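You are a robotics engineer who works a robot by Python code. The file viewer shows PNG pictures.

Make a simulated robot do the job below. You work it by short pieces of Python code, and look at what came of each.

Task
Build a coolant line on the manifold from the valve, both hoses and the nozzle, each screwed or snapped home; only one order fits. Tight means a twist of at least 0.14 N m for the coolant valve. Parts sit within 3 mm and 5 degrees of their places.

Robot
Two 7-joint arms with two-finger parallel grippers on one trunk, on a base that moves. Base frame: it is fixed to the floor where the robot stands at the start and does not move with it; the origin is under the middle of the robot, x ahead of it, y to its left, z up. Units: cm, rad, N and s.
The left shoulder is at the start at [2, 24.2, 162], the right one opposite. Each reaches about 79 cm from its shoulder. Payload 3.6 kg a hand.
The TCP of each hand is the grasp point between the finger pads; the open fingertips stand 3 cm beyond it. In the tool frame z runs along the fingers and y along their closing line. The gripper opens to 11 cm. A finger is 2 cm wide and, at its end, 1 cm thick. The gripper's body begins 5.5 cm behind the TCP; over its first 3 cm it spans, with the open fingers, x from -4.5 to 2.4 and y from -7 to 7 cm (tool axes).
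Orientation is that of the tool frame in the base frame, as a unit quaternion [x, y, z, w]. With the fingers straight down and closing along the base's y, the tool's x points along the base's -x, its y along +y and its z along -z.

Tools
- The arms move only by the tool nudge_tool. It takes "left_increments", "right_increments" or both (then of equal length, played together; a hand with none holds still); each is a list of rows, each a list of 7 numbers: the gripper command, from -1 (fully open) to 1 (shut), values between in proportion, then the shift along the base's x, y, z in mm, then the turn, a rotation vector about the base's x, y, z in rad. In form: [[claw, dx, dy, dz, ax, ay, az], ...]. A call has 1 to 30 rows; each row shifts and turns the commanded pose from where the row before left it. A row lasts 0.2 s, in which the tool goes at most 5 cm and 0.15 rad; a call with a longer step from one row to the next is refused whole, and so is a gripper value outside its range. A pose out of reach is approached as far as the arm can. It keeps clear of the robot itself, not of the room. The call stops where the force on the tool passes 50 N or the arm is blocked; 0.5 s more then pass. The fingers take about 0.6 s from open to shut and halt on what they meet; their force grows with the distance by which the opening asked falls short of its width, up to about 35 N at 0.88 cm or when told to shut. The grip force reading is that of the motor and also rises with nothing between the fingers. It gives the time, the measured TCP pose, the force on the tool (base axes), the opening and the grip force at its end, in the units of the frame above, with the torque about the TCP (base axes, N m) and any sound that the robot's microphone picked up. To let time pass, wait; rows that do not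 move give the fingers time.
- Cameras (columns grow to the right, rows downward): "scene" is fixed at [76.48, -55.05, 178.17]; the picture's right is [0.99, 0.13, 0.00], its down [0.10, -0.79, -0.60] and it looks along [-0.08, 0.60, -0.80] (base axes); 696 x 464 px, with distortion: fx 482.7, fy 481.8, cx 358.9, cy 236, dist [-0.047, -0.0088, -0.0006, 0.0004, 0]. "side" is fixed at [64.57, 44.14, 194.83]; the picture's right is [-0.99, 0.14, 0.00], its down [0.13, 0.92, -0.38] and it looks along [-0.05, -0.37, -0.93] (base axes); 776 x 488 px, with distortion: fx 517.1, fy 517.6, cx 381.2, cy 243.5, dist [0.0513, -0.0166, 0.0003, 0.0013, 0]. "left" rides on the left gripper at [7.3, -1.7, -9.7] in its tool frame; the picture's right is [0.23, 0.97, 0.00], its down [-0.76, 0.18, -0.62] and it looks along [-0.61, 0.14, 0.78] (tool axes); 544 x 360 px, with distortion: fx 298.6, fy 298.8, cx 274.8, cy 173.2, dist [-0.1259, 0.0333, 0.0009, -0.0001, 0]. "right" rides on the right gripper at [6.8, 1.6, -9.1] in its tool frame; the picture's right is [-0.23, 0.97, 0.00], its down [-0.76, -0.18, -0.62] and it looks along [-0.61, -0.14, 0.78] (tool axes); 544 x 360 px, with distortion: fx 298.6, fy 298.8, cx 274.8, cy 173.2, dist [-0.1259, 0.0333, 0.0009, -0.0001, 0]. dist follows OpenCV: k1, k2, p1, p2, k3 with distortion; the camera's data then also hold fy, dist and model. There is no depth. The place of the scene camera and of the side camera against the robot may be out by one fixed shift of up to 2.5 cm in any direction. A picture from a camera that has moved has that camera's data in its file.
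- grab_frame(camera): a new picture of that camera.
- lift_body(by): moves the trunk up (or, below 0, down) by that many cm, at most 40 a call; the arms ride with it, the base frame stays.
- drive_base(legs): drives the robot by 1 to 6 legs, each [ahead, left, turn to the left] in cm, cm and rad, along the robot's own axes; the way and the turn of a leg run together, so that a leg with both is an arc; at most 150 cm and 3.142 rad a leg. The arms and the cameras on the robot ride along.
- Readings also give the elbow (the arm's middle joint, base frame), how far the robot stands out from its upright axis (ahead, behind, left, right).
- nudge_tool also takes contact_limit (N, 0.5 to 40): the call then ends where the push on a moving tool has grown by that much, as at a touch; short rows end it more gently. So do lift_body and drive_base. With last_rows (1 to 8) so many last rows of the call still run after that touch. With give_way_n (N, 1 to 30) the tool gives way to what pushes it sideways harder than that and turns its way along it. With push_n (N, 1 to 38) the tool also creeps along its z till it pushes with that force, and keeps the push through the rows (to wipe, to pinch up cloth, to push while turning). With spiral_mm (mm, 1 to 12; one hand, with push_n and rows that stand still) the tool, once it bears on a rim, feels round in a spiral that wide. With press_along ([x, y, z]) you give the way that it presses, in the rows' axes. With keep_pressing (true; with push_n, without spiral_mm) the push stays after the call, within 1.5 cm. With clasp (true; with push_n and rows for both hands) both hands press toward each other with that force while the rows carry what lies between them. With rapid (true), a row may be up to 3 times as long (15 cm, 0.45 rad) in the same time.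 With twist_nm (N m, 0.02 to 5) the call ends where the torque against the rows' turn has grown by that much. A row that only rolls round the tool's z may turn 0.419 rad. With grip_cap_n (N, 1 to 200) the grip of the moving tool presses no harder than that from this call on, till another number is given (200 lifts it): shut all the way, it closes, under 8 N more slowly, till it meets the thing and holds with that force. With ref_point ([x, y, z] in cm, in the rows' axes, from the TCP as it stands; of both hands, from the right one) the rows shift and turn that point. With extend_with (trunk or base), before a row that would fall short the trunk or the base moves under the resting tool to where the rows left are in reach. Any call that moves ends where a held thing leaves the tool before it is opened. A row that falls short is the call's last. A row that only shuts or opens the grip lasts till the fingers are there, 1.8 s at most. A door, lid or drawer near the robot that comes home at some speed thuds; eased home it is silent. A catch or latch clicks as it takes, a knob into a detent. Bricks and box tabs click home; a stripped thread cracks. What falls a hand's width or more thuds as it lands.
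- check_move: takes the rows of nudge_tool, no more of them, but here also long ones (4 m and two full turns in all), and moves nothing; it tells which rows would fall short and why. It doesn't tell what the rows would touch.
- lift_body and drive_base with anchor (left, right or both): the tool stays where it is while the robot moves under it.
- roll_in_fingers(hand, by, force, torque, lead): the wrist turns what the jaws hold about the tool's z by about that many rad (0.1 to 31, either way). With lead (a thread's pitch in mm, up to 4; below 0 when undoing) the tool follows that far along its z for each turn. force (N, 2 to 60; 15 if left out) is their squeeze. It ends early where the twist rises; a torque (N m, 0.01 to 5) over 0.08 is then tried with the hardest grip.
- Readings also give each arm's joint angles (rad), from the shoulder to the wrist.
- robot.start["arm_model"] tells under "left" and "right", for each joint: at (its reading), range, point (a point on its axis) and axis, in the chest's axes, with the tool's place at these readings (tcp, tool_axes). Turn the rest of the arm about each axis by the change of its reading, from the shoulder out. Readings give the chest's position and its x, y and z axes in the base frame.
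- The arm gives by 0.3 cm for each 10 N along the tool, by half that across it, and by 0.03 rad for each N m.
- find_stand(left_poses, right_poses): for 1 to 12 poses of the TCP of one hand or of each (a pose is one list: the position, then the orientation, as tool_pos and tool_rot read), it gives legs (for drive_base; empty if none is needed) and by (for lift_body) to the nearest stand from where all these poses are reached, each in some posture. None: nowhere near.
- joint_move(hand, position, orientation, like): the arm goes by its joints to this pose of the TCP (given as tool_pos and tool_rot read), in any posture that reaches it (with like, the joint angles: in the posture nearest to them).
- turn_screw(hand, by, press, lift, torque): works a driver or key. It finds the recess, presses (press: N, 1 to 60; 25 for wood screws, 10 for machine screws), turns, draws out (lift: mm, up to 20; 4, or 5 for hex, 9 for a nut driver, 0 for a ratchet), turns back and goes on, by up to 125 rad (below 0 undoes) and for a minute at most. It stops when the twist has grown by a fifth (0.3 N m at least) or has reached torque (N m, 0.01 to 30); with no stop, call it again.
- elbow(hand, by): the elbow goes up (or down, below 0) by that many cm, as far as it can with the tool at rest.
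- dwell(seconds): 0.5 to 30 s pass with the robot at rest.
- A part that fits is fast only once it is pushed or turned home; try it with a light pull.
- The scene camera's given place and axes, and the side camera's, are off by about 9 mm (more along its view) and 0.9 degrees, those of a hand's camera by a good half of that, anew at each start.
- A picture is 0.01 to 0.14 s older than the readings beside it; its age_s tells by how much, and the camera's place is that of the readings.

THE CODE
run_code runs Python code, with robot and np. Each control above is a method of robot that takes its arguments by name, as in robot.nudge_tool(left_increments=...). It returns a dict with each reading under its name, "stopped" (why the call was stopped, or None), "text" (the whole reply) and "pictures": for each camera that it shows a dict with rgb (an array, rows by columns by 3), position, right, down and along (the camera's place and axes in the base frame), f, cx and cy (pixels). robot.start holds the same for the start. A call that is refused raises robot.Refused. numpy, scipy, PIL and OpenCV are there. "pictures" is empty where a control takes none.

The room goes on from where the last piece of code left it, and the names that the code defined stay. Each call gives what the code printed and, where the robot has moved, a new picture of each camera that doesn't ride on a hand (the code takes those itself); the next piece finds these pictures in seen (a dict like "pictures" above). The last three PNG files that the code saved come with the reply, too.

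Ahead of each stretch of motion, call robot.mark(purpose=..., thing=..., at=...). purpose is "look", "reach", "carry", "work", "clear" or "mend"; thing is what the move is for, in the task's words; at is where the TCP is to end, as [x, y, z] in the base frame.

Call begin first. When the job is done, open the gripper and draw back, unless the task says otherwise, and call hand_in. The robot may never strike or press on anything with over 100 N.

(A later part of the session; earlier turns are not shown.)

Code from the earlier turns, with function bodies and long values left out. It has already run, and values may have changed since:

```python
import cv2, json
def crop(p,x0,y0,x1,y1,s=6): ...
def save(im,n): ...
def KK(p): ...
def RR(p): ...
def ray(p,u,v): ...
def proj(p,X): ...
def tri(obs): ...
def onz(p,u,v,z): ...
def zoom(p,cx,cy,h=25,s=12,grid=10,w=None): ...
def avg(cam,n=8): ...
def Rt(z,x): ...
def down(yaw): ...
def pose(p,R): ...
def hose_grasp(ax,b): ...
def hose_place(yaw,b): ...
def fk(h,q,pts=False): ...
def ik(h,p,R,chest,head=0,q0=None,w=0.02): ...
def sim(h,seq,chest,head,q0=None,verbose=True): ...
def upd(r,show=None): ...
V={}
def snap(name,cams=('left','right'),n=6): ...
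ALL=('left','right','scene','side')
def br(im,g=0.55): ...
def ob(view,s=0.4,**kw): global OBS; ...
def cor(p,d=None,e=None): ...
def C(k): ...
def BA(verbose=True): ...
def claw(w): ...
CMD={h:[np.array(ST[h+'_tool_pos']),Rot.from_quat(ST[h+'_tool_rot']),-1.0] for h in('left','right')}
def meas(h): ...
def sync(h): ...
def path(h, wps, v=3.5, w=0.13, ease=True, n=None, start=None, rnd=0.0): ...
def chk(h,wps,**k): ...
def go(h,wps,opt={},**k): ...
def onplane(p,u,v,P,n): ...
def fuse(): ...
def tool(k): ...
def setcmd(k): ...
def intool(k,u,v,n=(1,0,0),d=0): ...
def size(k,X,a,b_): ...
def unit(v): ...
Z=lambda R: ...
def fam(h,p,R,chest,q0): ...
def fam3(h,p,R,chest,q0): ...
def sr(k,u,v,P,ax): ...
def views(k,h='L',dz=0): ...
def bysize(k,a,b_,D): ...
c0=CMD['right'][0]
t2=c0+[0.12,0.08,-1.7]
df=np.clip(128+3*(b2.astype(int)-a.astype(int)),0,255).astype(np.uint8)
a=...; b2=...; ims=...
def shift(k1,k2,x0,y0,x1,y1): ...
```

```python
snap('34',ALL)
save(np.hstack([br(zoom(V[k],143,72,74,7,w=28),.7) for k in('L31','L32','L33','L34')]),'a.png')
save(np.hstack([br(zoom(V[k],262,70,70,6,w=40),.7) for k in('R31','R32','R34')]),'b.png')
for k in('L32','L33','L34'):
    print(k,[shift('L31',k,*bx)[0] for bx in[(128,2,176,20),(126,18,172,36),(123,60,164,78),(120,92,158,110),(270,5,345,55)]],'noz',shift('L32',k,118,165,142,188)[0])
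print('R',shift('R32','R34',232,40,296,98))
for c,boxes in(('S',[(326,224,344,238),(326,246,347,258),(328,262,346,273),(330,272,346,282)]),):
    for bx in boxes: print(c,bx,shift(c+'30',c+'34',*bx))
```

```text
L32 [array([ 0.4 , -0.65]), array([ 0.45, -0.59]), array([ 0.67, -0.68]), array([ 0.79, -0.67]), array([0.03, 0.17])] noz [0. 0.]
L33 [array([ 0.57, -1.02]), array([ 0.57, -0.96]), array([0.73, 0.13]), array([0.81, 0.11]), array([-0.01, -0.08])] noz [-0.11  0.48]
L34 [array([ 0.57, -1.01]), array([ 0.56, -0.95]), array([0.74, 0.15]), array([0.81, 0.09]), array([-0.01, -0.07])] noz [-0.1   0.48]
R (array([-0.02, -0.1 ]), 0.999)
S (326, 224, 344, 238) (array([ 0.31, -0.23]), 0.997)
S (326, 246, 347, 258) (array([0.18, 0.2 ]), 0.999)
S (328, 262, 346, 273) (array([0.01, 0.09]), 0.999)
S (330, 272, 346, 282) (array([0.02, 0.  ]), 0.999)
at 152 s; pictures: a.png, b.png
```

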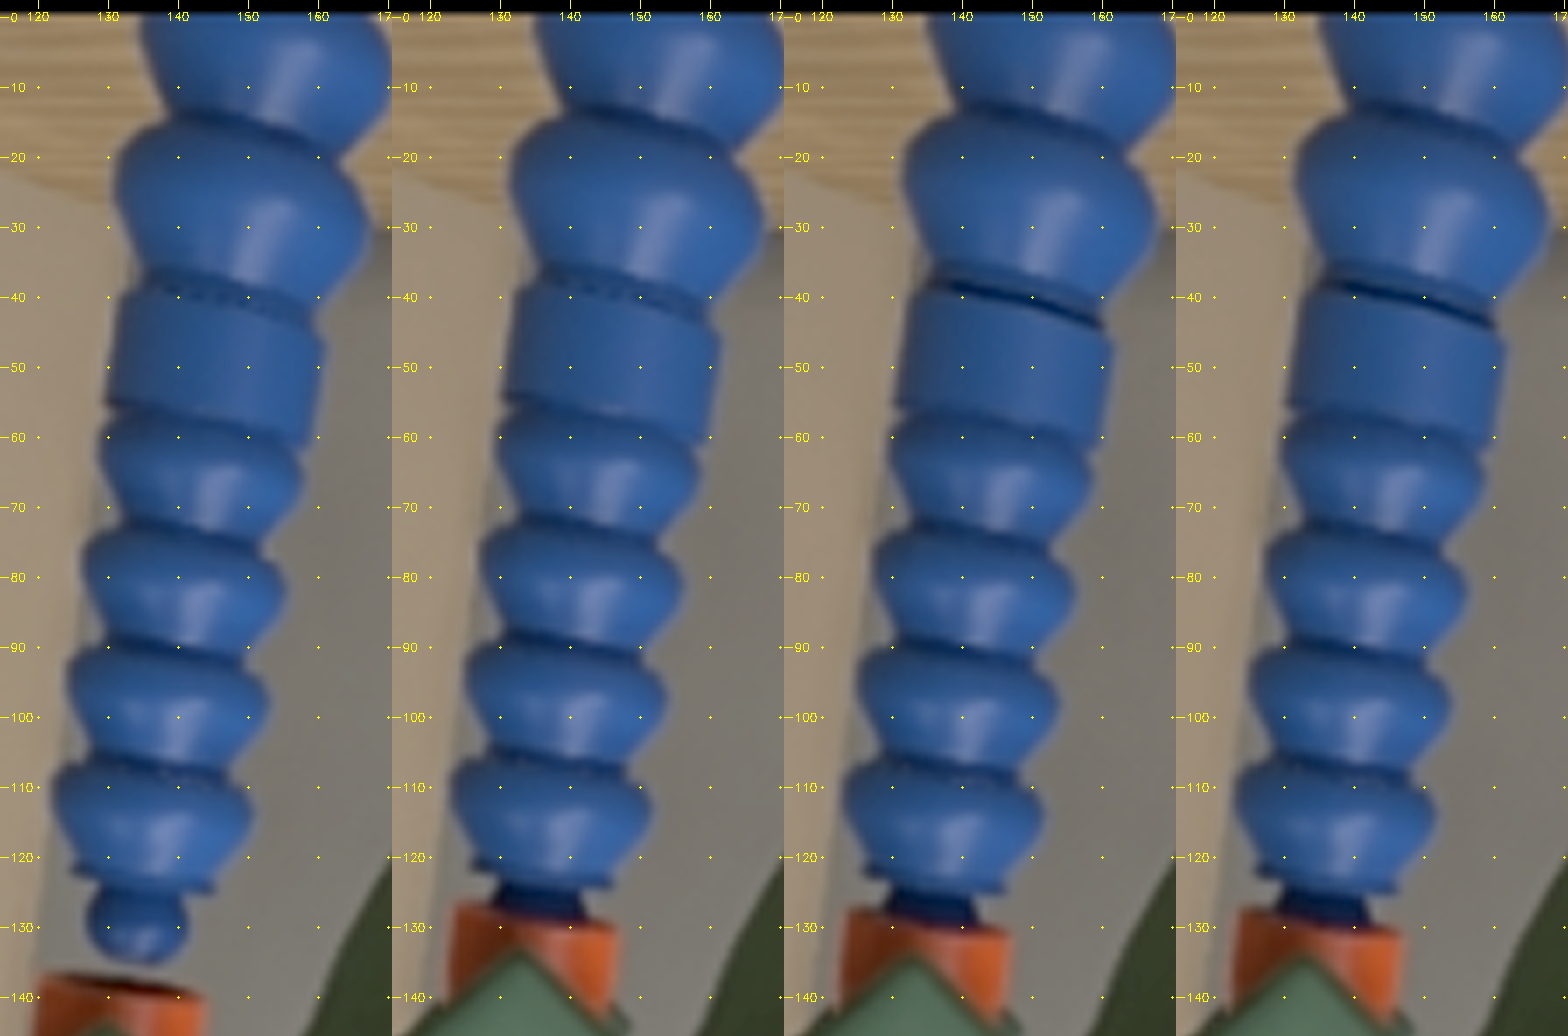

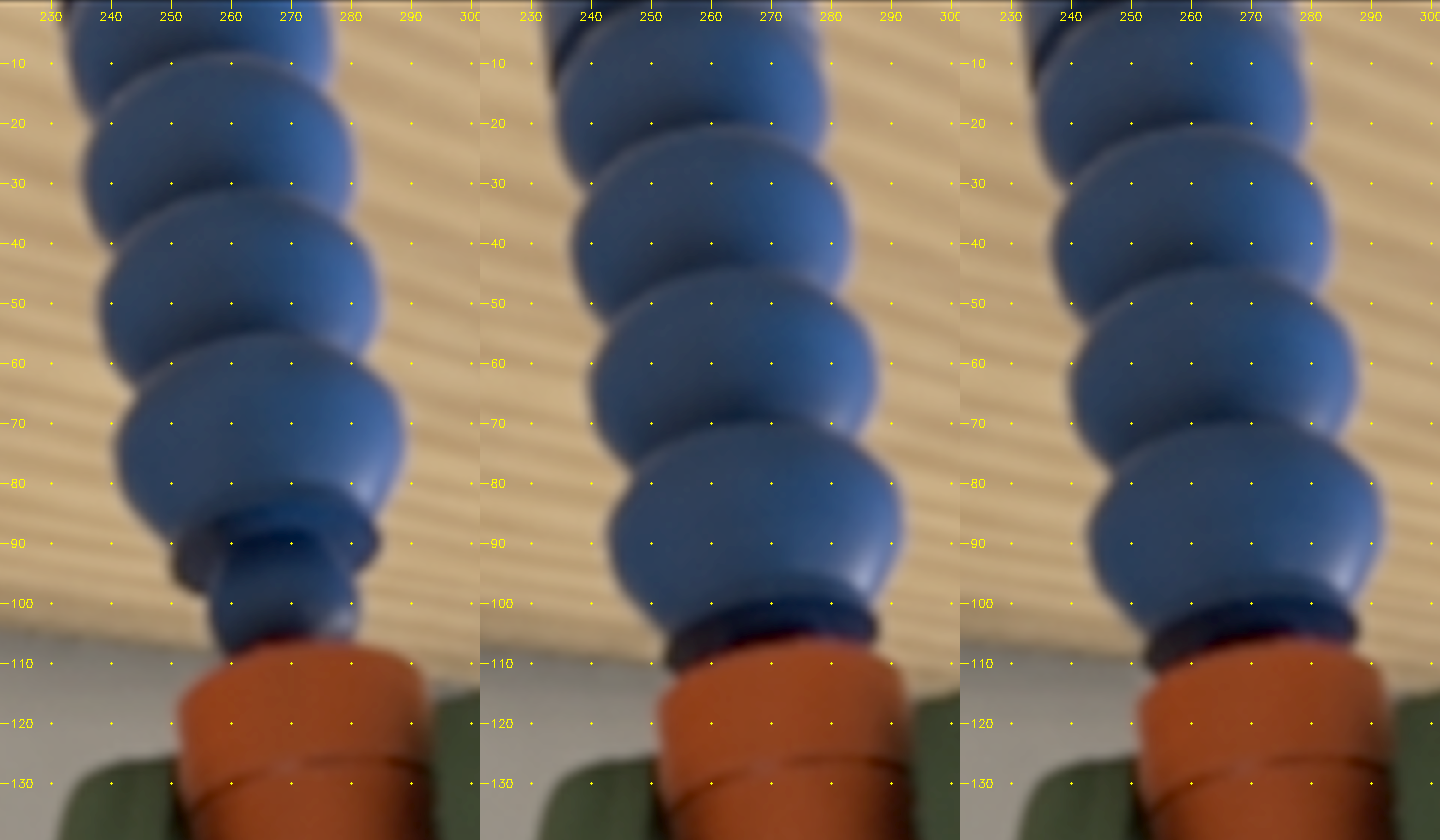

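```python
def line(k):
    bg=shift('L31',k,270,5,345,55)[0];out=[]
    for bx in[(126,10,174,34),(123,60,164,78),(120,92,158,110)]:
        try: out.append(shift('L31',k,*bx)[0]-bg)
        except Exception: out.append(None)
    try: n=shift('L32',k,118,165,142,188)[0]-bg
    except Exception: n=None
    print(k,'A,Blow,Bhigh',out,'noz',n)
cnt=[35]
def step(h,d,a=(0,0,0),n=2,c=1.0,still=3,pic=True):
    rows=[[c]+[float(x)*10/n for x in d]+[float(x)/n for x in a]]*n+[[c,0,0,0,0,0,0]]*still
    r=upd(robot.nudge_tool(**{h+'_increments':rows}))
    print(r['time_s'],r[h+'_tool_pos'],r[h+'_tool_rot'],'F',r.get(h+'_mean force'),r[h+'_wrist_force'],'T',r[h+'_wrist_torque'],r[h+'_width'],r['stopped'],[l for l in r['text'].split('\n') if 'heard' in l or 'lean' in l])
    if pic: k=str(cnt[0]);cnt[0]+=1;snap(k,('left',),n=4);line('L'+k)
    return r
robot.mark(purpose='mend',thing='nozzle',at=[64.8,-1.13,112.2])
r=step('right',(-0.05,-0.055,-0.38))
```

```text
153.5 [64.78, -0.89, 112.71] [-0.387, 0.855, 0.142, 0.316] F [-0.07, 0.03, 5.99] [0.5, -0.5, 7.1] T [0.03, -0.08, 0.0] 2.08 None ['heard: snap, snap']
L35 A,Blow,Bhigh [array([ 0.62, -0.96]), array([ 0.61, -1.19]), array([ 0.55, -1.22])] noz [-0.63  0.26]
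at 154 s; pictures: scene, side
```

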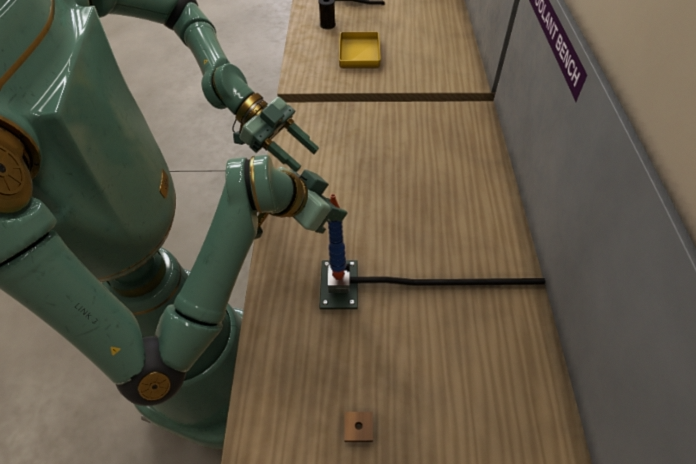

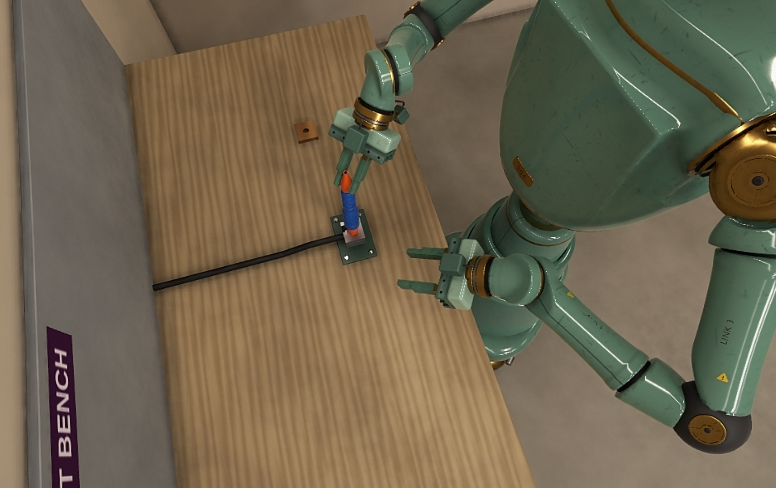

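```python
robot.mark(purpose='work',thing='nozzle',at=[64.8,-1.05,112.2])
for i in range(3):
    F=np.array(r['right_mean force']);lat=np.clip(F[:2]/40,-0.05,0.05)
    r=step('right',(lat[0],lat[1],-0.2),still=2)
    if 'heard' in r['text'] or np.linalg.norm(r['right_mean force'][:2])>2.0 or r['right_mean force'][2]>19: break
snap('40',('left','right'))
save(br(np.hstack([zoom(V['R40'],270,135,98,5,w=50),zoom(V['L40'],138,100,98,5,w=45)]),0.7),'a.png')
```

```text
154.4 [64.7, -1.2, 112.55] [-0.387, 0.855, 0.141, 0.317] F [0.11, -0.28, 9.28] [0.8, 0.3, 8.9] T [0.12, -0.12, 0.03] 2.08 None []
L36 A,Blow,Bhigh [array([ 0.59, -1.  ]), array([ 0.53, -1.26]), array([ 0.42, -1.29])] noz [-0.69 -0.29]
155.3 [64.73, -1.13, 112.36] [-0.387, 0.854, 0.144, 0.318] F [0.87, 0.51, 13.02] [0.3, 0.9, 11.9] T [0.13, -0.11, 0.0] 2.08 None []
L37 A,Blow,Bhigh [array([ 0.57, -0.87]), array([ 0.49, -1.19]), array([ 0.38, -1.3 ])] noz [-0.74 -0.93]
156.2 [64.74, -1.15, 112.18] [-0.387, 0.854, 0.143, 0.318] F [0.0, -0.55, 10.46] [-0.4, 0.6, 10.3] T [0.08, -0.09, 0.04] 2.08 None ['heard: snap']
L38 A,Blow,Bhigh [array([ 0.65, -1.02]), array([ 0.55, -1.26]), array([ 0.47, -1.36])] noz [-0.03 -3.02]
at 156 s; pictures: scene, side, a.png
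```

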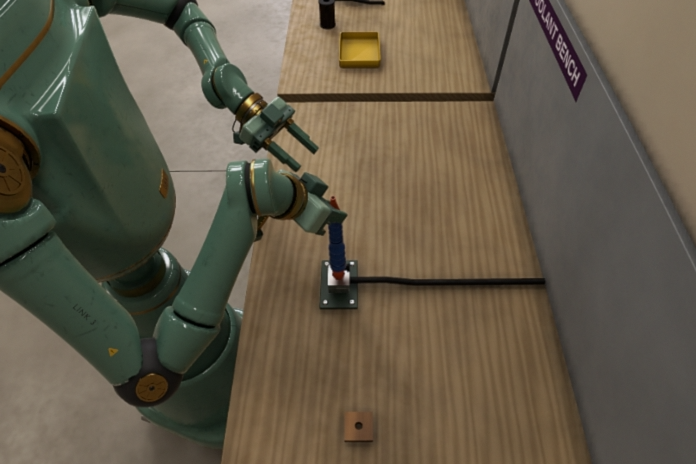

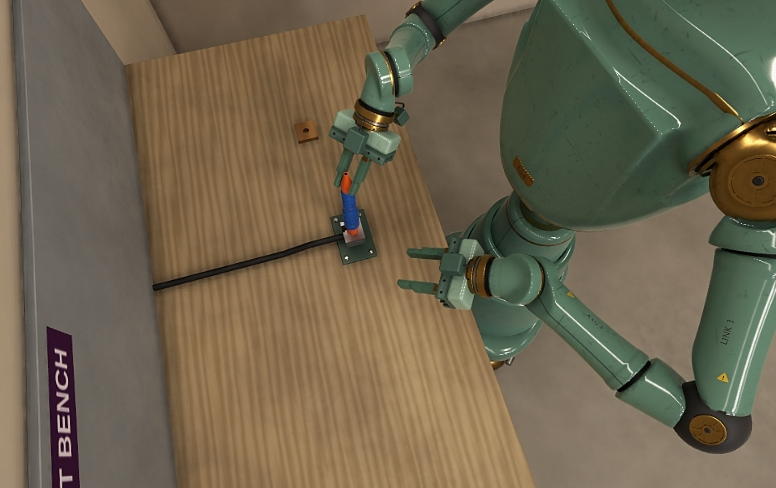

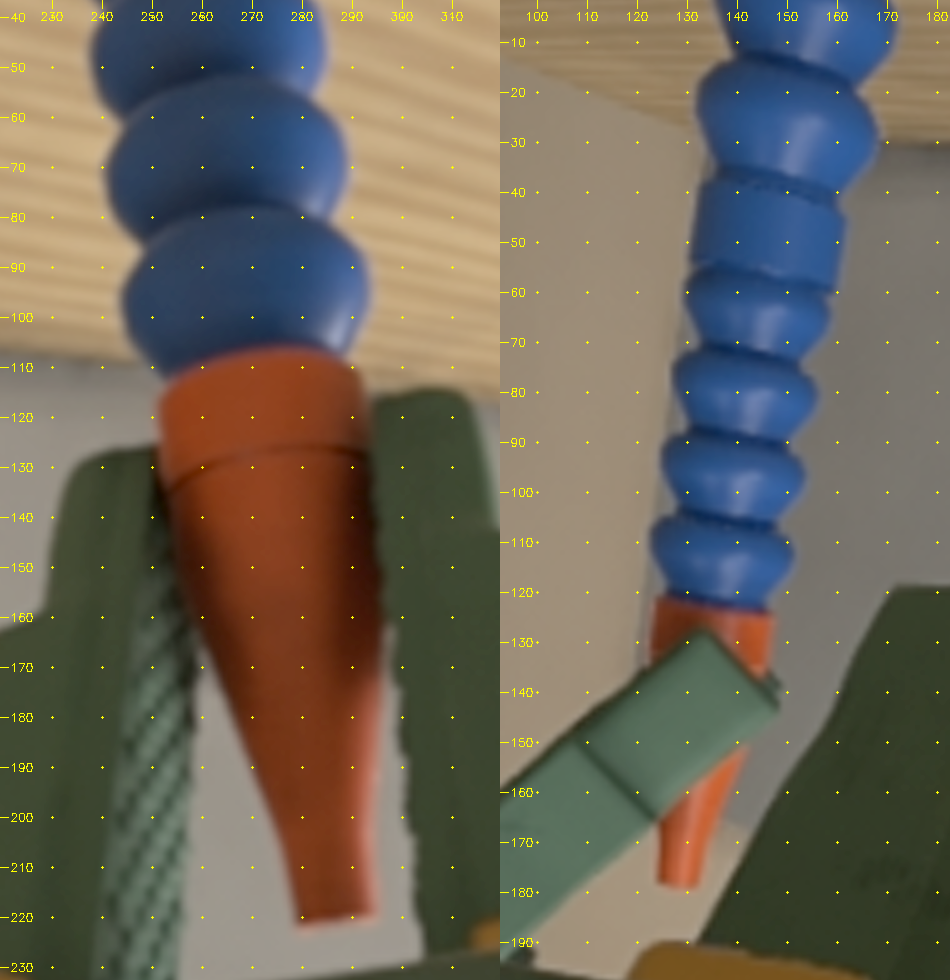

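```python
cnt[0]=41
robot.mark(purpose='work',thing='nozzle',at=[64.75,-1.13,112.2])
r=step('right',(0,-0.01,0.45),n=3,still=3)
for i in range(2):
    F=np.array(r['right_mean force'])
    if 'heard' in r['text'] or F[2]<-2.2: break
    lat=np.clip(F[:2]/40,-0.04,0.04)
    r=step('right',(lat[0],lat[1],float(np.clip((F[2]+3)/28,0.05,0.2))),still=3)
```

```text
157.5 [64.88, -1.18, 112.07] [-0.387, 0.856, 0.142, 0.313] F [0.16, 0.39, 1.13] [-0.9, 0.2, 1.1] T [0.03, 0.01, 0.01] 2.08 None []
L41 A,Blow,Bhigh [array([ 0.43, -1.06]), array([ 0.5, -1.2]), array([ 0.46, -1.23])] noz [ 0.27 -3.04]
158.6 [64.91, -1.16, 112.07] [-0.387, 0.856, 0.141, 0.312] F [-0.23, 0.13, -1.91] [-0.2, -0.3, -2.3] T [-0.02, 0.05, 0.01] 2.08 None []
L42 A,Blow,Bhigh [array([ 0.53, -0.93]), array([ 0.64, -1.02]), array([ 0.66, -1.11])] noz [ 0.66 -3.44]
159.7 [64.97, -1.06, 112.36] [-0.387, 0.856, 0.141, 0.312] F [-0.04, 0.23, -0.05] [-0.2, 1.2, -0.7] T [0.0, 0.04, -0.01] 2.08 None ['heard: pop']
L43 A,Blow,Bhigh [array([ 0.43, -0.86]), array([0.65, 0.83]), array([0.78, 0.74])] noz [ 0.95 -2.8 ]
at 160 s; pictures: scene, side
```

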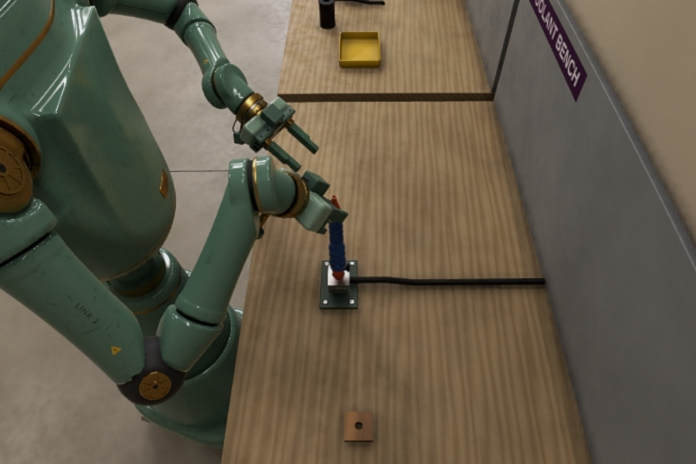

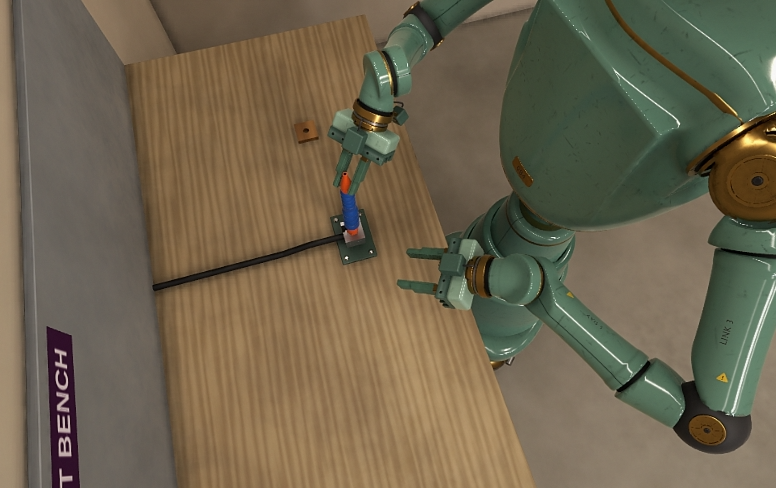

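```python
robot.mark(purpose='mend',thing='hose (narrow)',at=[64.87,-1.12,113.7])
r=step('right',(-0.02,-0.02,1.42),n=5,still=2,pic=False)
snap('44',ALL)
save(br(np.hstack([zoom(V['L44'],143,72,74,7,w=30),zoom(V['R44'],255,72,74,7,w=40),zoom(V['S44'],336,240,37,14,w=14)]),0.7),'a.png')
```

```text
161.2 [64.87, -1.13, 113.77] [-0.387, 0.856, 0.141, 0.312] F [-0.63, 0.26, -0.2] [-0.6, 0.2, 0.3] T [0.0, 0.06, -0.04] 2.08 None []
at 161 s; pictures: scene, side, a.png
```

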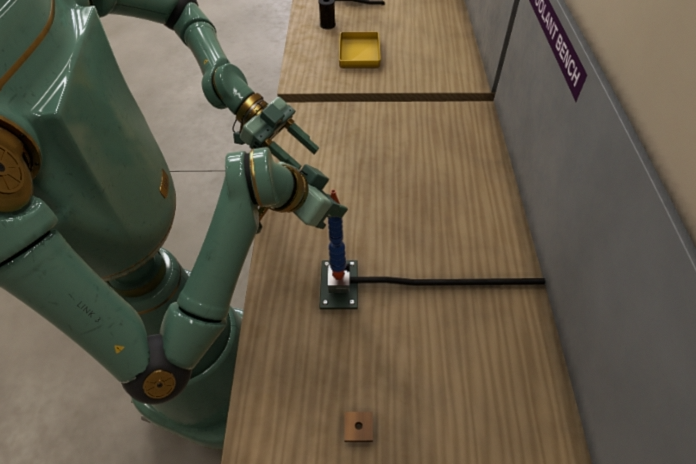

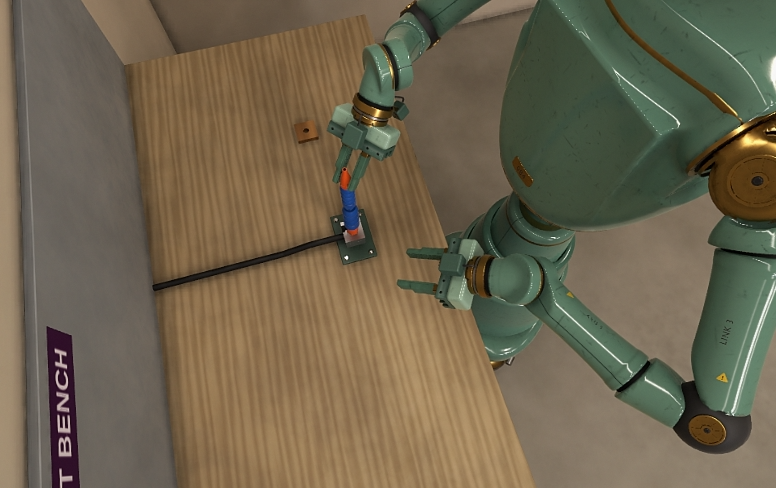

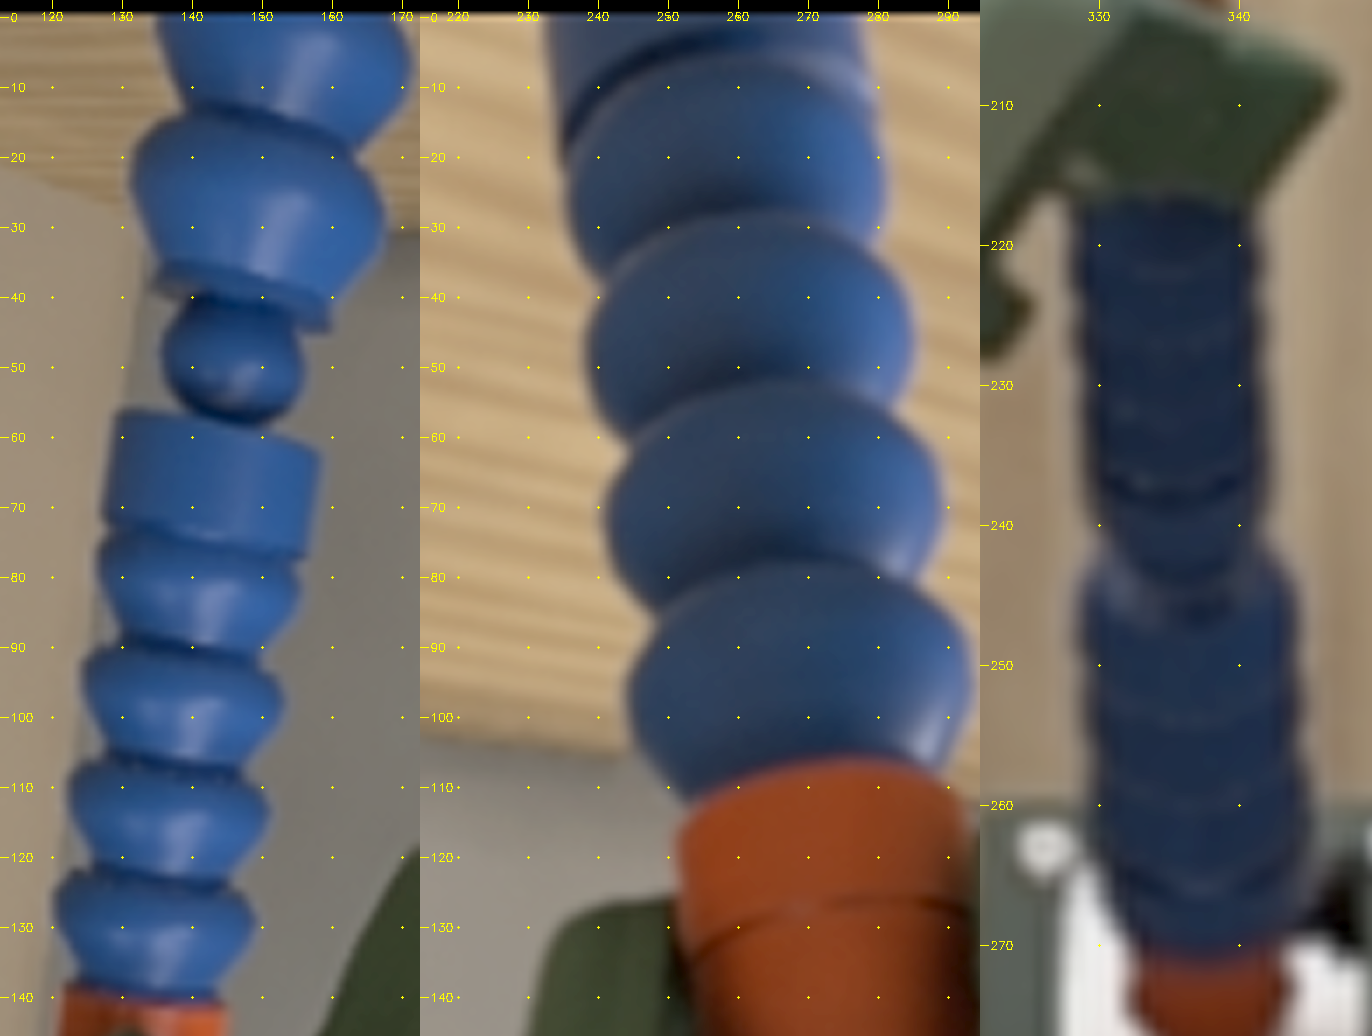

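```python
cnt[0]=45
robot.mark(purpose='mend',thing='hose (narrow)',at=[64.85,-1.12,112.1])
def gap(k):
    A=V['L41']['rgb'][...,0].astype(np.float32)[44:135,118:164].copy();I=V[k]['rgb'][...,0].astype(np.float32)
    m=cv2.matchTemplate(I[40:160,112:168],A,cv2.TM_CCOEFF_NORMED);y,x=np.unravel_index(m.argmax(),m.shape)
    W=np.array([[1,0,112+x],[0,1,40+y]],np.float32);cc,W=cv2.findTransformECC(A,I,W,cv2.MOTION_TRANSLATION,(3,100,1e-6),None,1)
    bg=shift('L41',k,270,5,345,55)[0];a=shift('L41',k,126,10,174,34)[0]-bg;b_=W[:,2]-[118,44]-bg
    print('   A',a,'B',b_,'gap cm',round(float((b_[1]-a[1])/11.0),3))
def st(d,n=2,still=2):
    r=step('right',d,n=n,still=still,pic=False);k=str(cnt[0]);cnt[0]+=1;snap(k,('left',),n=3);gap('L'+k);return r
r=st((0.02,0.02,-0.95),n=4)
for i in range(6):
    F=np.array(r['right_mean force'])
    if 'heard' in r['text'] or np.linalg.norm(F[:2])>2.0 or F[2]>17: break
    lat=np.clip(F[:2]/50,-0.03,0.03)
    r=st((lat[0],lat[1],-0.25))
```

```text
162.5 [64.8, -1.07, 112.81] [-0.387, 0.856, 0.141, 0.312] F [0.48, 0.44, 0.12] [-0.1, 0.3, -0.4] T [0.01, -0.02, 0.0] 2.08 None []
   A [-0.09  0.1 ] B [-0.386  6.153] gap cm 0.55
163.4 [64.82, -0.91, 112.4] [-0.387, 0.856, 0.141, 0.312] F [0.07, -0.01, -0.55] [0.8, 0.0, -0.2] T [-0.03, -0.04, -0.02] 2.08 None []
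   A [-0.05  0.1 ] B [-0.116  3.325] gap cm 0.293
164.3 [64.94, -1.13, 112.32] [-0.387, 0.857, 0.141, 0.311] F [-0.4, -0.74, -0.14] [-0.3, -0.7, -0.4] T [-0.01, 0.02, 0.0] 2.08 None []
   A [-0.02  0.1 ] B [0.39  1.683] gap cm 0.144
165.2 [64.88, -1.11, 112.21] [-0.387, 0.856, 0.141, 0.312] F [-0.78, -0.4, 5.72] [-1.4, -0.1, 5.8] T [-0.02, 0.08, -0.03] 2.08 None ['heard: snap']
   A [0.06 1.2 ] B [0.165 1.163] gap cm -0.003
at 165 s; pictures: scene, side
```

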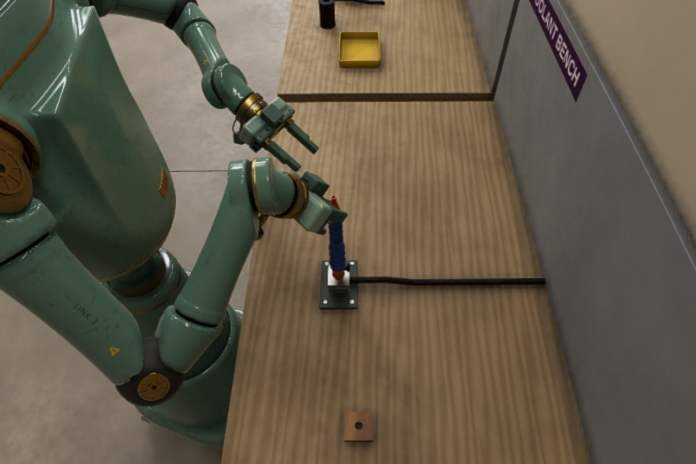

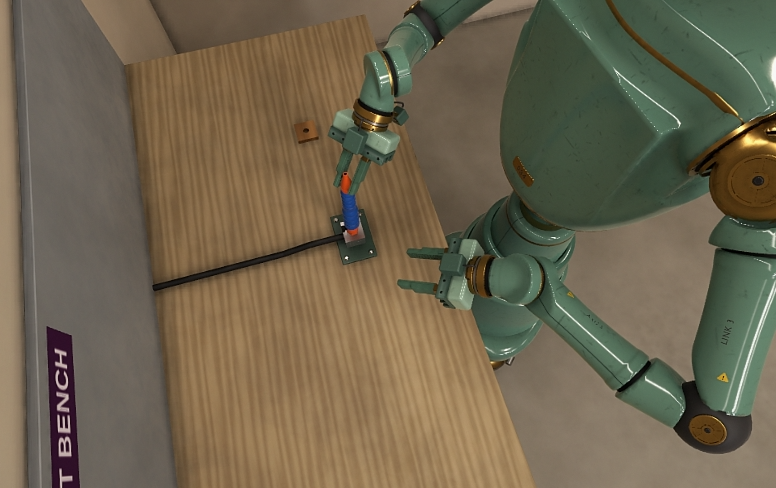

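```python
for i in range(3):
    F=np.array(r['right_mean force']);lat=np.clip(F[:2]/40,-0.04,0.04)
    r=st((lat[0],lat[1],-0.2))
    F=np.array(r['right_mean force'])
    if 'heard' in r['text'] or np.linalg.norm(F[:2])>2.0 or F[2]>20: break
```

```text
166.1 [64.83, -1.12, 112.2] [-0.386, 0.855, 0.141, 0.316] F [-0.24, -0.65, 10.49] [-0.4, -0.5, 10.9] T [0.0, -0.04, -0.01] 2.08 None []
   A [0.03 1.16] B [0.036 1.086] gap cm -0.007
167.0 [64.77, -1.21, 112.27] [-0.386, 0.855, 0.141, 0.315] F [-0.2, -0.54, 12.59] [-0.7, -0.6, 12.6] T [0.05, -0.07, 0.03] 2.08 None []
   A [-0.01  1.14] B [-0.082  1.016] gap cm -0.011
167.9 [64.79, -1.2, 112.16] [-0.386, 0.854, 0.144, 0.317] F [-0.05, 0.54, 16.87] [0.1, -1.0, 16.5] T [0.09, -0.08, 0.0] 2.08 None []
   A [-0.07  1.19] B [-0.237  0.917] gap cm -0.025
at 168 s; pictures: scene, side
```

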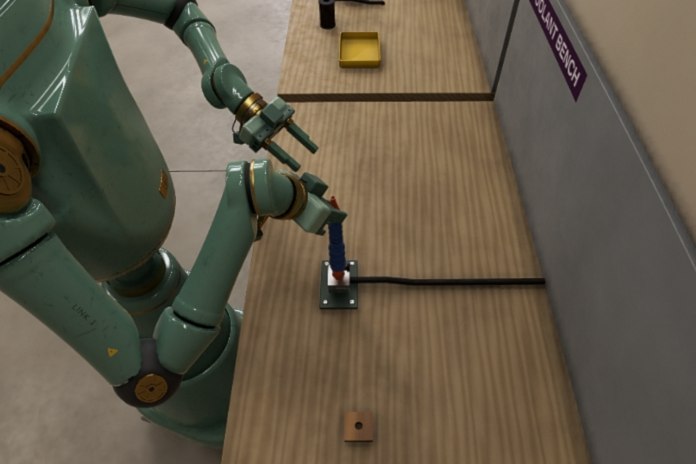

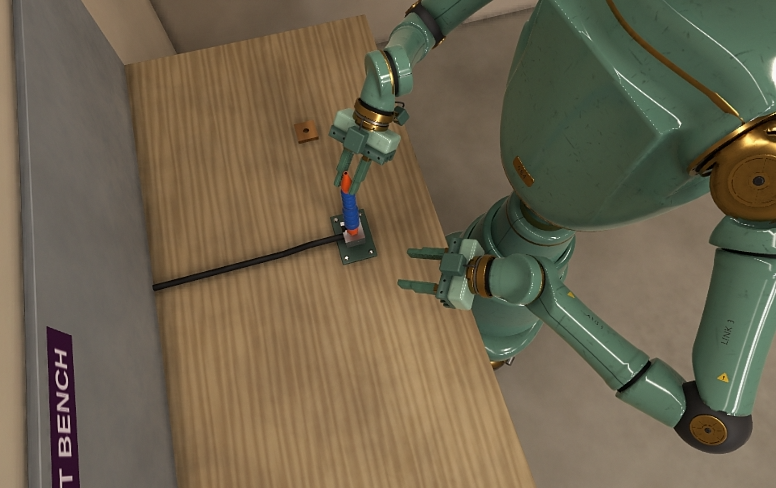

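```python
snap('60',ALL,n=16)
ims=[]
for c,(x,y) in(('S',(337,258)),('D',(351,218))):
    b2=zoom(V[c+'60'],x,y,26,16,w=13);ims+=[br(b2,.7)]
    for k in('44','30'):
        a=zoom(V[c+k],x,y,26,16,w=13);ims+=[np.clip(128+4*(b2.astype(int)-a.astype(int)),0,255).astype(np.uint8)]
save(np.vstack([np.hstack(ims[:3]),np.hstack(ims[3:])]),'b.png')
for bx in[(326,246,347,258),(328,262,346,273),(330,273,346,283)]: print(bx,shift('S44','S60',*bx),shift('S30','S60',*bx))
for k in['L27','L30','L31','L32','L33','L35','L36','L37','L38','L41','L42','L43','L44','L45','L46','L47','L48','L49','L50','L51','L60']:
    print(k,'bg',shift('L31',k,270,5,345,55)[0],shift('L31',k,178,2,260,40)[0],'A',shift('L31',k,128,1,176,14)[0],shift('L31',k,126,18,172,34)[0])
save(np.hstack([br(zoom(V[k],143,72,74,7,w=28),.7) for k in('L31','L41','L47','L60')]),'a.png')
```

```text
(326, 246, 347, 258) (array([-0.18, -0.27]), 0.998) (array([-0.02,  0.13]), 1.0)
(328, 262, 346, 273) (array([ 0.  , -0.05]), 0.999) (array([-0.  ,  0.05]), 0.999)
(330, 273, 346, 283) (array([0.  , 0.01]), 1.0) (array([ 0.01, -0.01]), 1.0)
L27 bg [0.17 0.09] [0.02 0.09] A [0.49 0.16] [0.24 0.11]
L30 bg [ 0.02 -0.04] [ 0.07 -0.  ] A [-0.04 -0.06] [-0.06 -0.04]
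L31 bg [0. 0.] [0. 0.] A [ 0. -0.] [0. 0.]
L32 bg [0.03 0.17] [-1.29  0.11] A [ 0.42 -0.57] [ 0.45 -0.6 ]
L33 bg [-0.01 -0.08] [ 0.58 -0.03] A [ 0.59 -0.85] [ 0.58 -0.95]
L35 bg [ 0.1  -0.03] [ 0.64 -0.01] A [ 0.77 -0.82] [ 0.68 -0.94]
L36 bg [ 0.09 -0.12] [ 1.5  -0.08] A [ 0.78 -0.87] [ 0.64 -1.05]
L37 bg [ 0.08 -0.21] [ 2.33 -0.11] A [ 0.77 -0.9 ] [ 0.62 -1.01]
L38 bg [ 0.2  -0.19] [ 2.55 -0.15] A [ 0.94 -0.97] [ 0.84 -1.15]
L41 bg [ 0.06 -0.17] [ 1.69 -0.12] A [ 0.6 -1. ] [ 0.5  -1.16]
L42 bg [ 0.02 -0.06] [ 0.36 -0.  ] A [ 0.61 -0.84] [ 0.55 -0.92]
L43 bg [ 0.04 -0.03] [0.05 0.02] A [ 0.53 -0.75] [ 0.46 -0.86]
L44 bg [-0.01  0.02] [-0.19  0.03] A [ 0.41 -0.74] [ 0.34 -0.84]
L45 bg [-0.03 -0.01] [-0.02  0.03] A [ 0.44 -0.77] [ 0.34 -0.86]
L46 bg [-0.03 -0.  ] [-0.13  0.  ] A [ 0.44 -0.76] [ 0.37 -0.85]
L47 bg [ 0.02 -0.  ] [0.1 0. ] A [ 0.52 -0.76] [ 0.45 -0.86]
L48 bg [ 0.12 -0.13] [ 1.63 -0.08] A [0.59 0.01] [0.65 0.06]
L49 bg [ 0.16 -0.18] [ 2.02 -0.09] A [ 0.62 -0.05] [ 0.65 -0.04]
L50 bg [ 0.17 -0.2 ] [ 2.19 -0.1 ] A [ 0.59 -0.12] [ 0.61 -0.13]
L51 bg [ 0.13 -0.23] [ 2.5  -0.14] A [ 0.53 -0.09] [ 0.53 -0.1 ]
L60 bg [ 0.14 -0.21] [ 2.57 -0.13] A [ 0.55 -0.07] [ 0.51 -0.08]
at 168 s; pictures: b.png, a.png
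```

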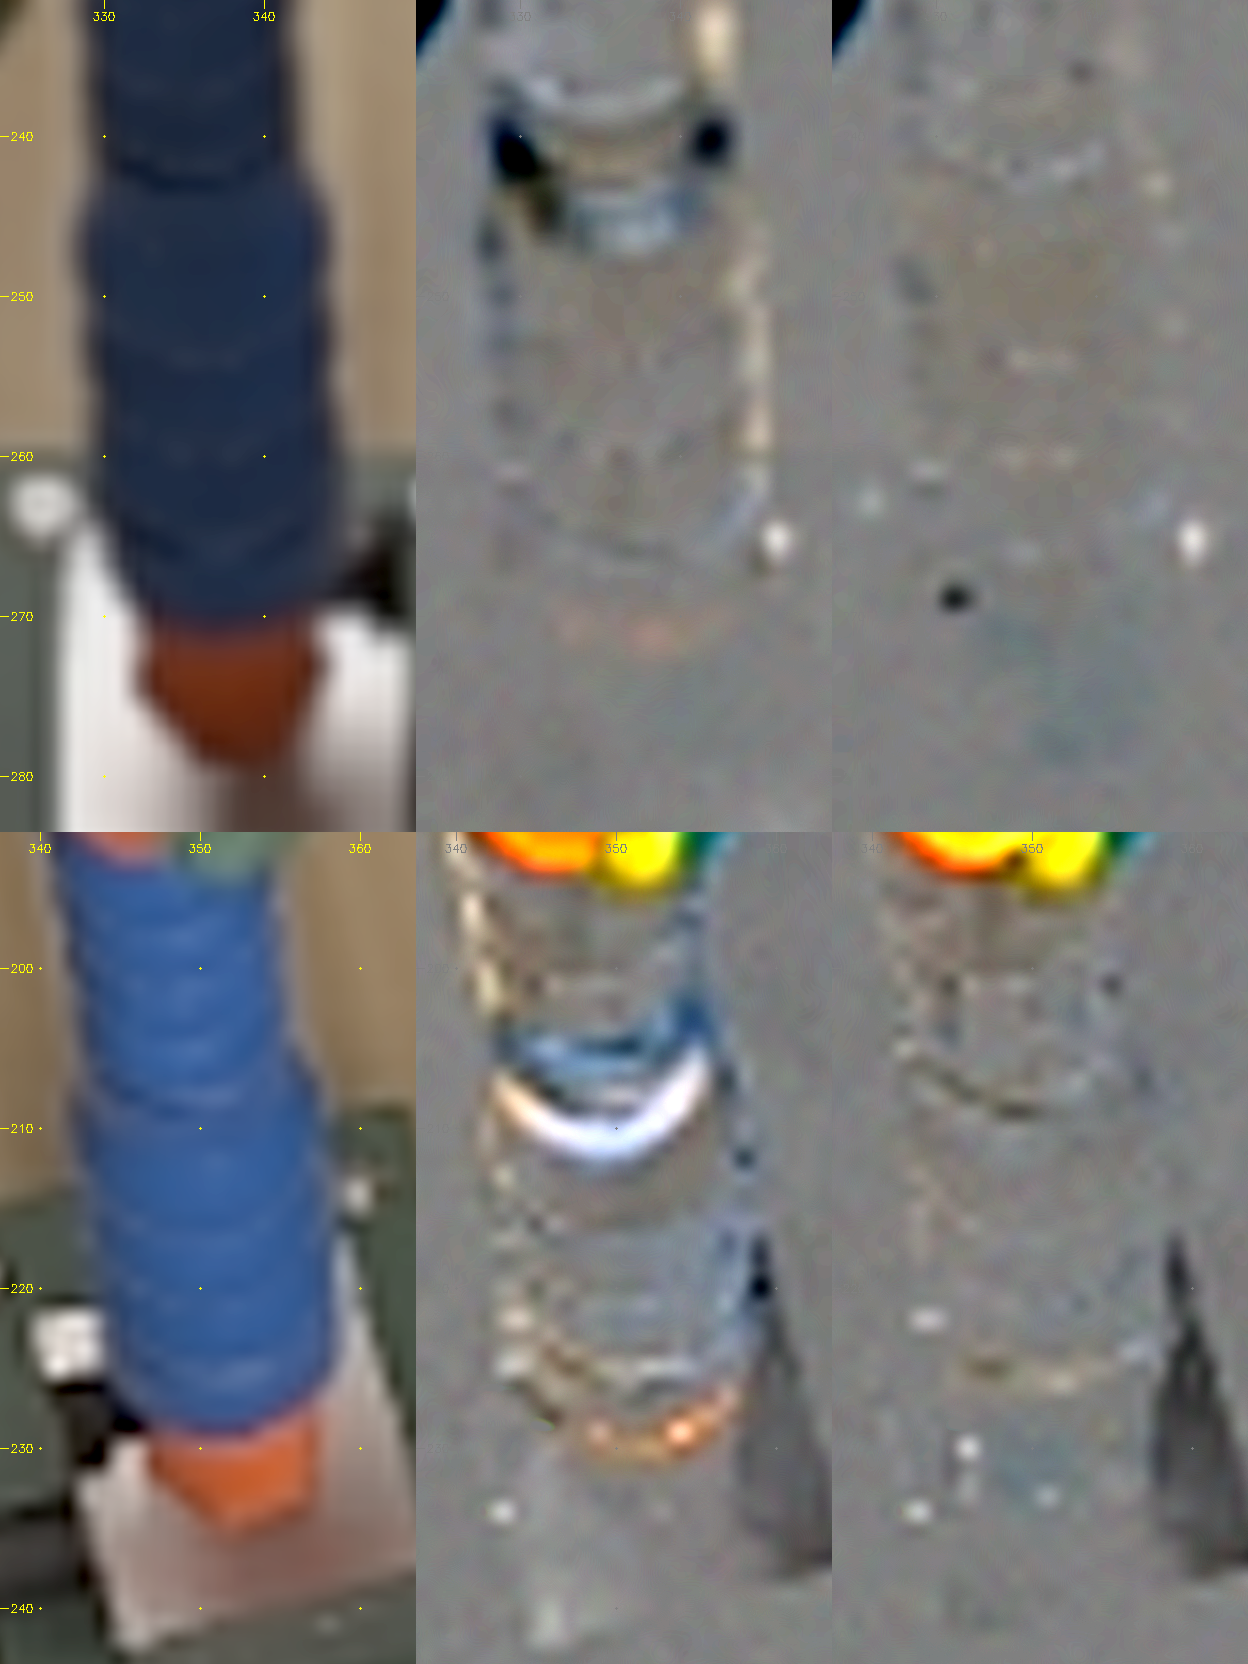

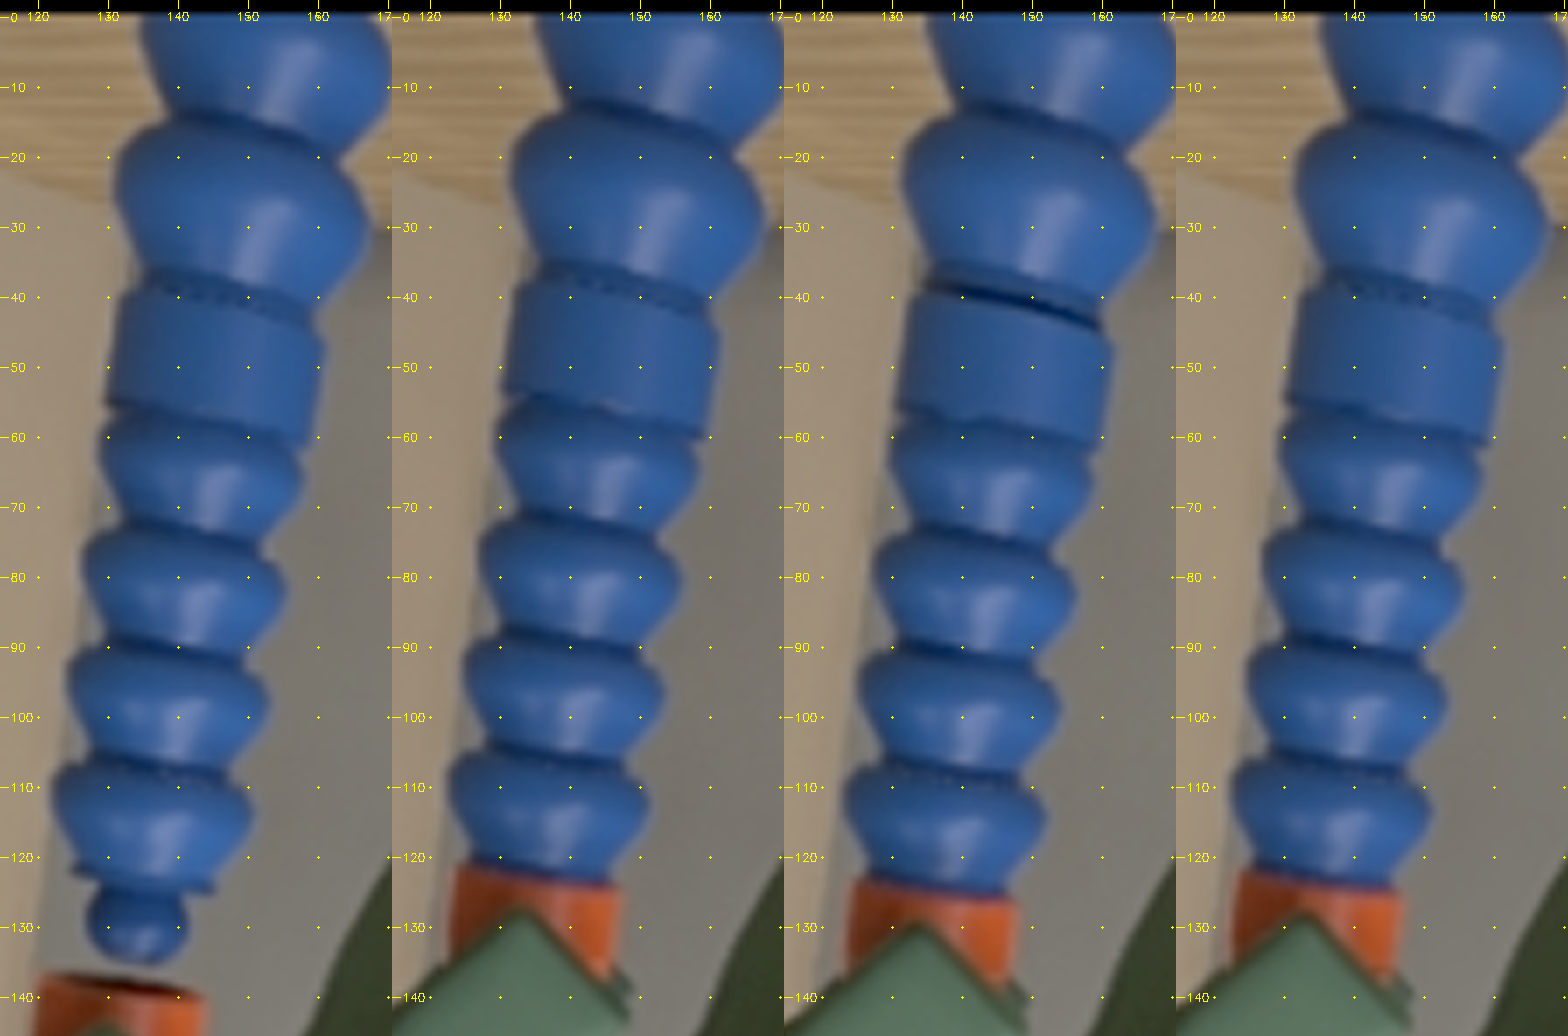

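```python
cnt[0]=61
robot.mark(purpose='work',thing='nozzle',at=[64.85,-1.15,112.25])
r=st((0,0,0.82),n=4)
F=np.array(r['right_mean force'])
if 'heard' not in r['text']:
    lat=np.clip(F[:2]/40,-0.04,0.04)
    r=st((lat[0],lat[1],float(np.clip((F[2]+3.8)/20,0.05,0.28))),still=4)
snap('70',('scene','side'),n=12)
for bx in[(326,224,344,238),(326,246,347,258),(328,262,346,273)]: print(bx,shift('S30','S70',*bx))
```

```text
169.4 [64.92, -1.15, 112.17] [-0.387, 0.857, 0.14, 0.311] F [-0.32, 0.16, -0.67] [-0.5, -0.3, -0.6] T [-0.04, 0.0, 0.03] 2.08 None ['heard: pop']
   A [-0.6   0.63] B [-0.362  0.637] gap cm 0.001
(326, 224, 344, 238) (array([0.26, 0.77]), 0.994)
(326, 246, 347, 258) (array([0.07, 0.45]), 0.999)
(328, 262, 346, 273) (array([-0.06,  0.19]), 0.998)
at 169 s; pictures: scene, side
```

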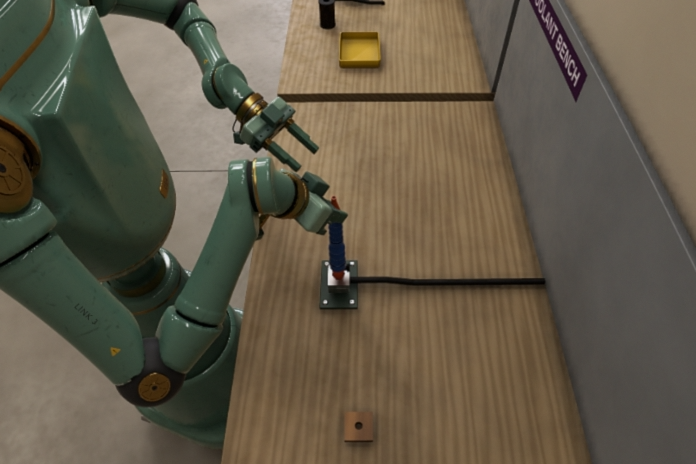

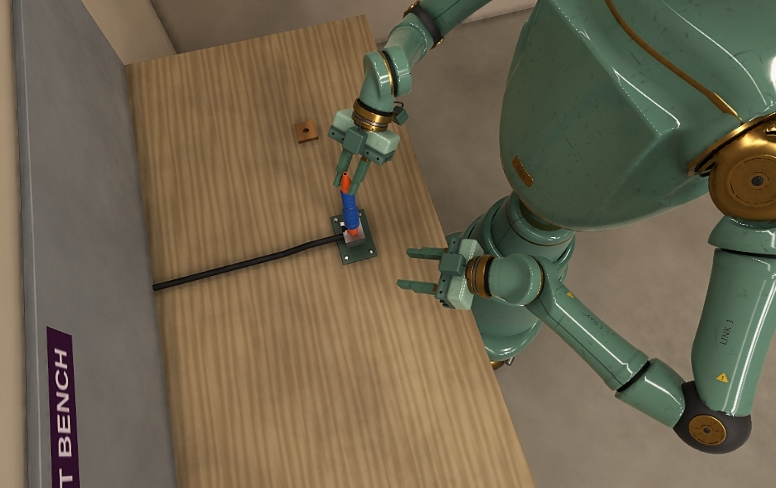

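```python
cnt[0]=71
robot.mark(purpose='mend',thing='hose (wide)',at=[64.88,-1.1,115.5])
def loc(k,box,ref='L41',dy=(-6,60)):
    x0,y0,x1,y1=box;A=V[ref]['rgb'][...,0].astype(np.float32)[y0:y1,x0:x1].copy();I=V[k]['rgb'][...,0].astype(np.float32)
    ya=max(0,y0+dy[0]);m=cv2.matchTemplate(I[ya:y1+dy[1],x0-10:x1+5],A,cv2.TM_CCOEFF_NORMED);y,x=np.unravel_index(m.argmax(),m.shape)
    W=np.array([[1,0,x0-10+x],[0,1,ya+y]],np.float32);cc,W=cv2.findTransformECC(A,I,W,cv2.MOTION_TRANSLATION,(3,100,1e-6),None,1);return (W[:,2]-[x0,y0]).round(2)
r=step('right',(-0.04,0.05,0.7),n=4,still=3,pic=False)
snap('71',ALL)
save(br(np.hstack([zoom(V['L61'],143,72,74,7,w=30),zoom(V['L71'],143,72,74,7,w=30),zoom(V['S70'],336,250,37,14,w=14),zoom(V['S71'],336,250,37,14,w=14)]),0.7),'a.png')
```

```text
170.8 [64.93, -1.15, 113.07] [-0.387, 0.857, 0.14, 0.311] F [-0.05, 0.27, -0.72] [0.0, 0.4, -1.5] T [-0.02, -0.03, 0.01] 2.08 None []
at 171 s; pictures: scene, side, a.png
```

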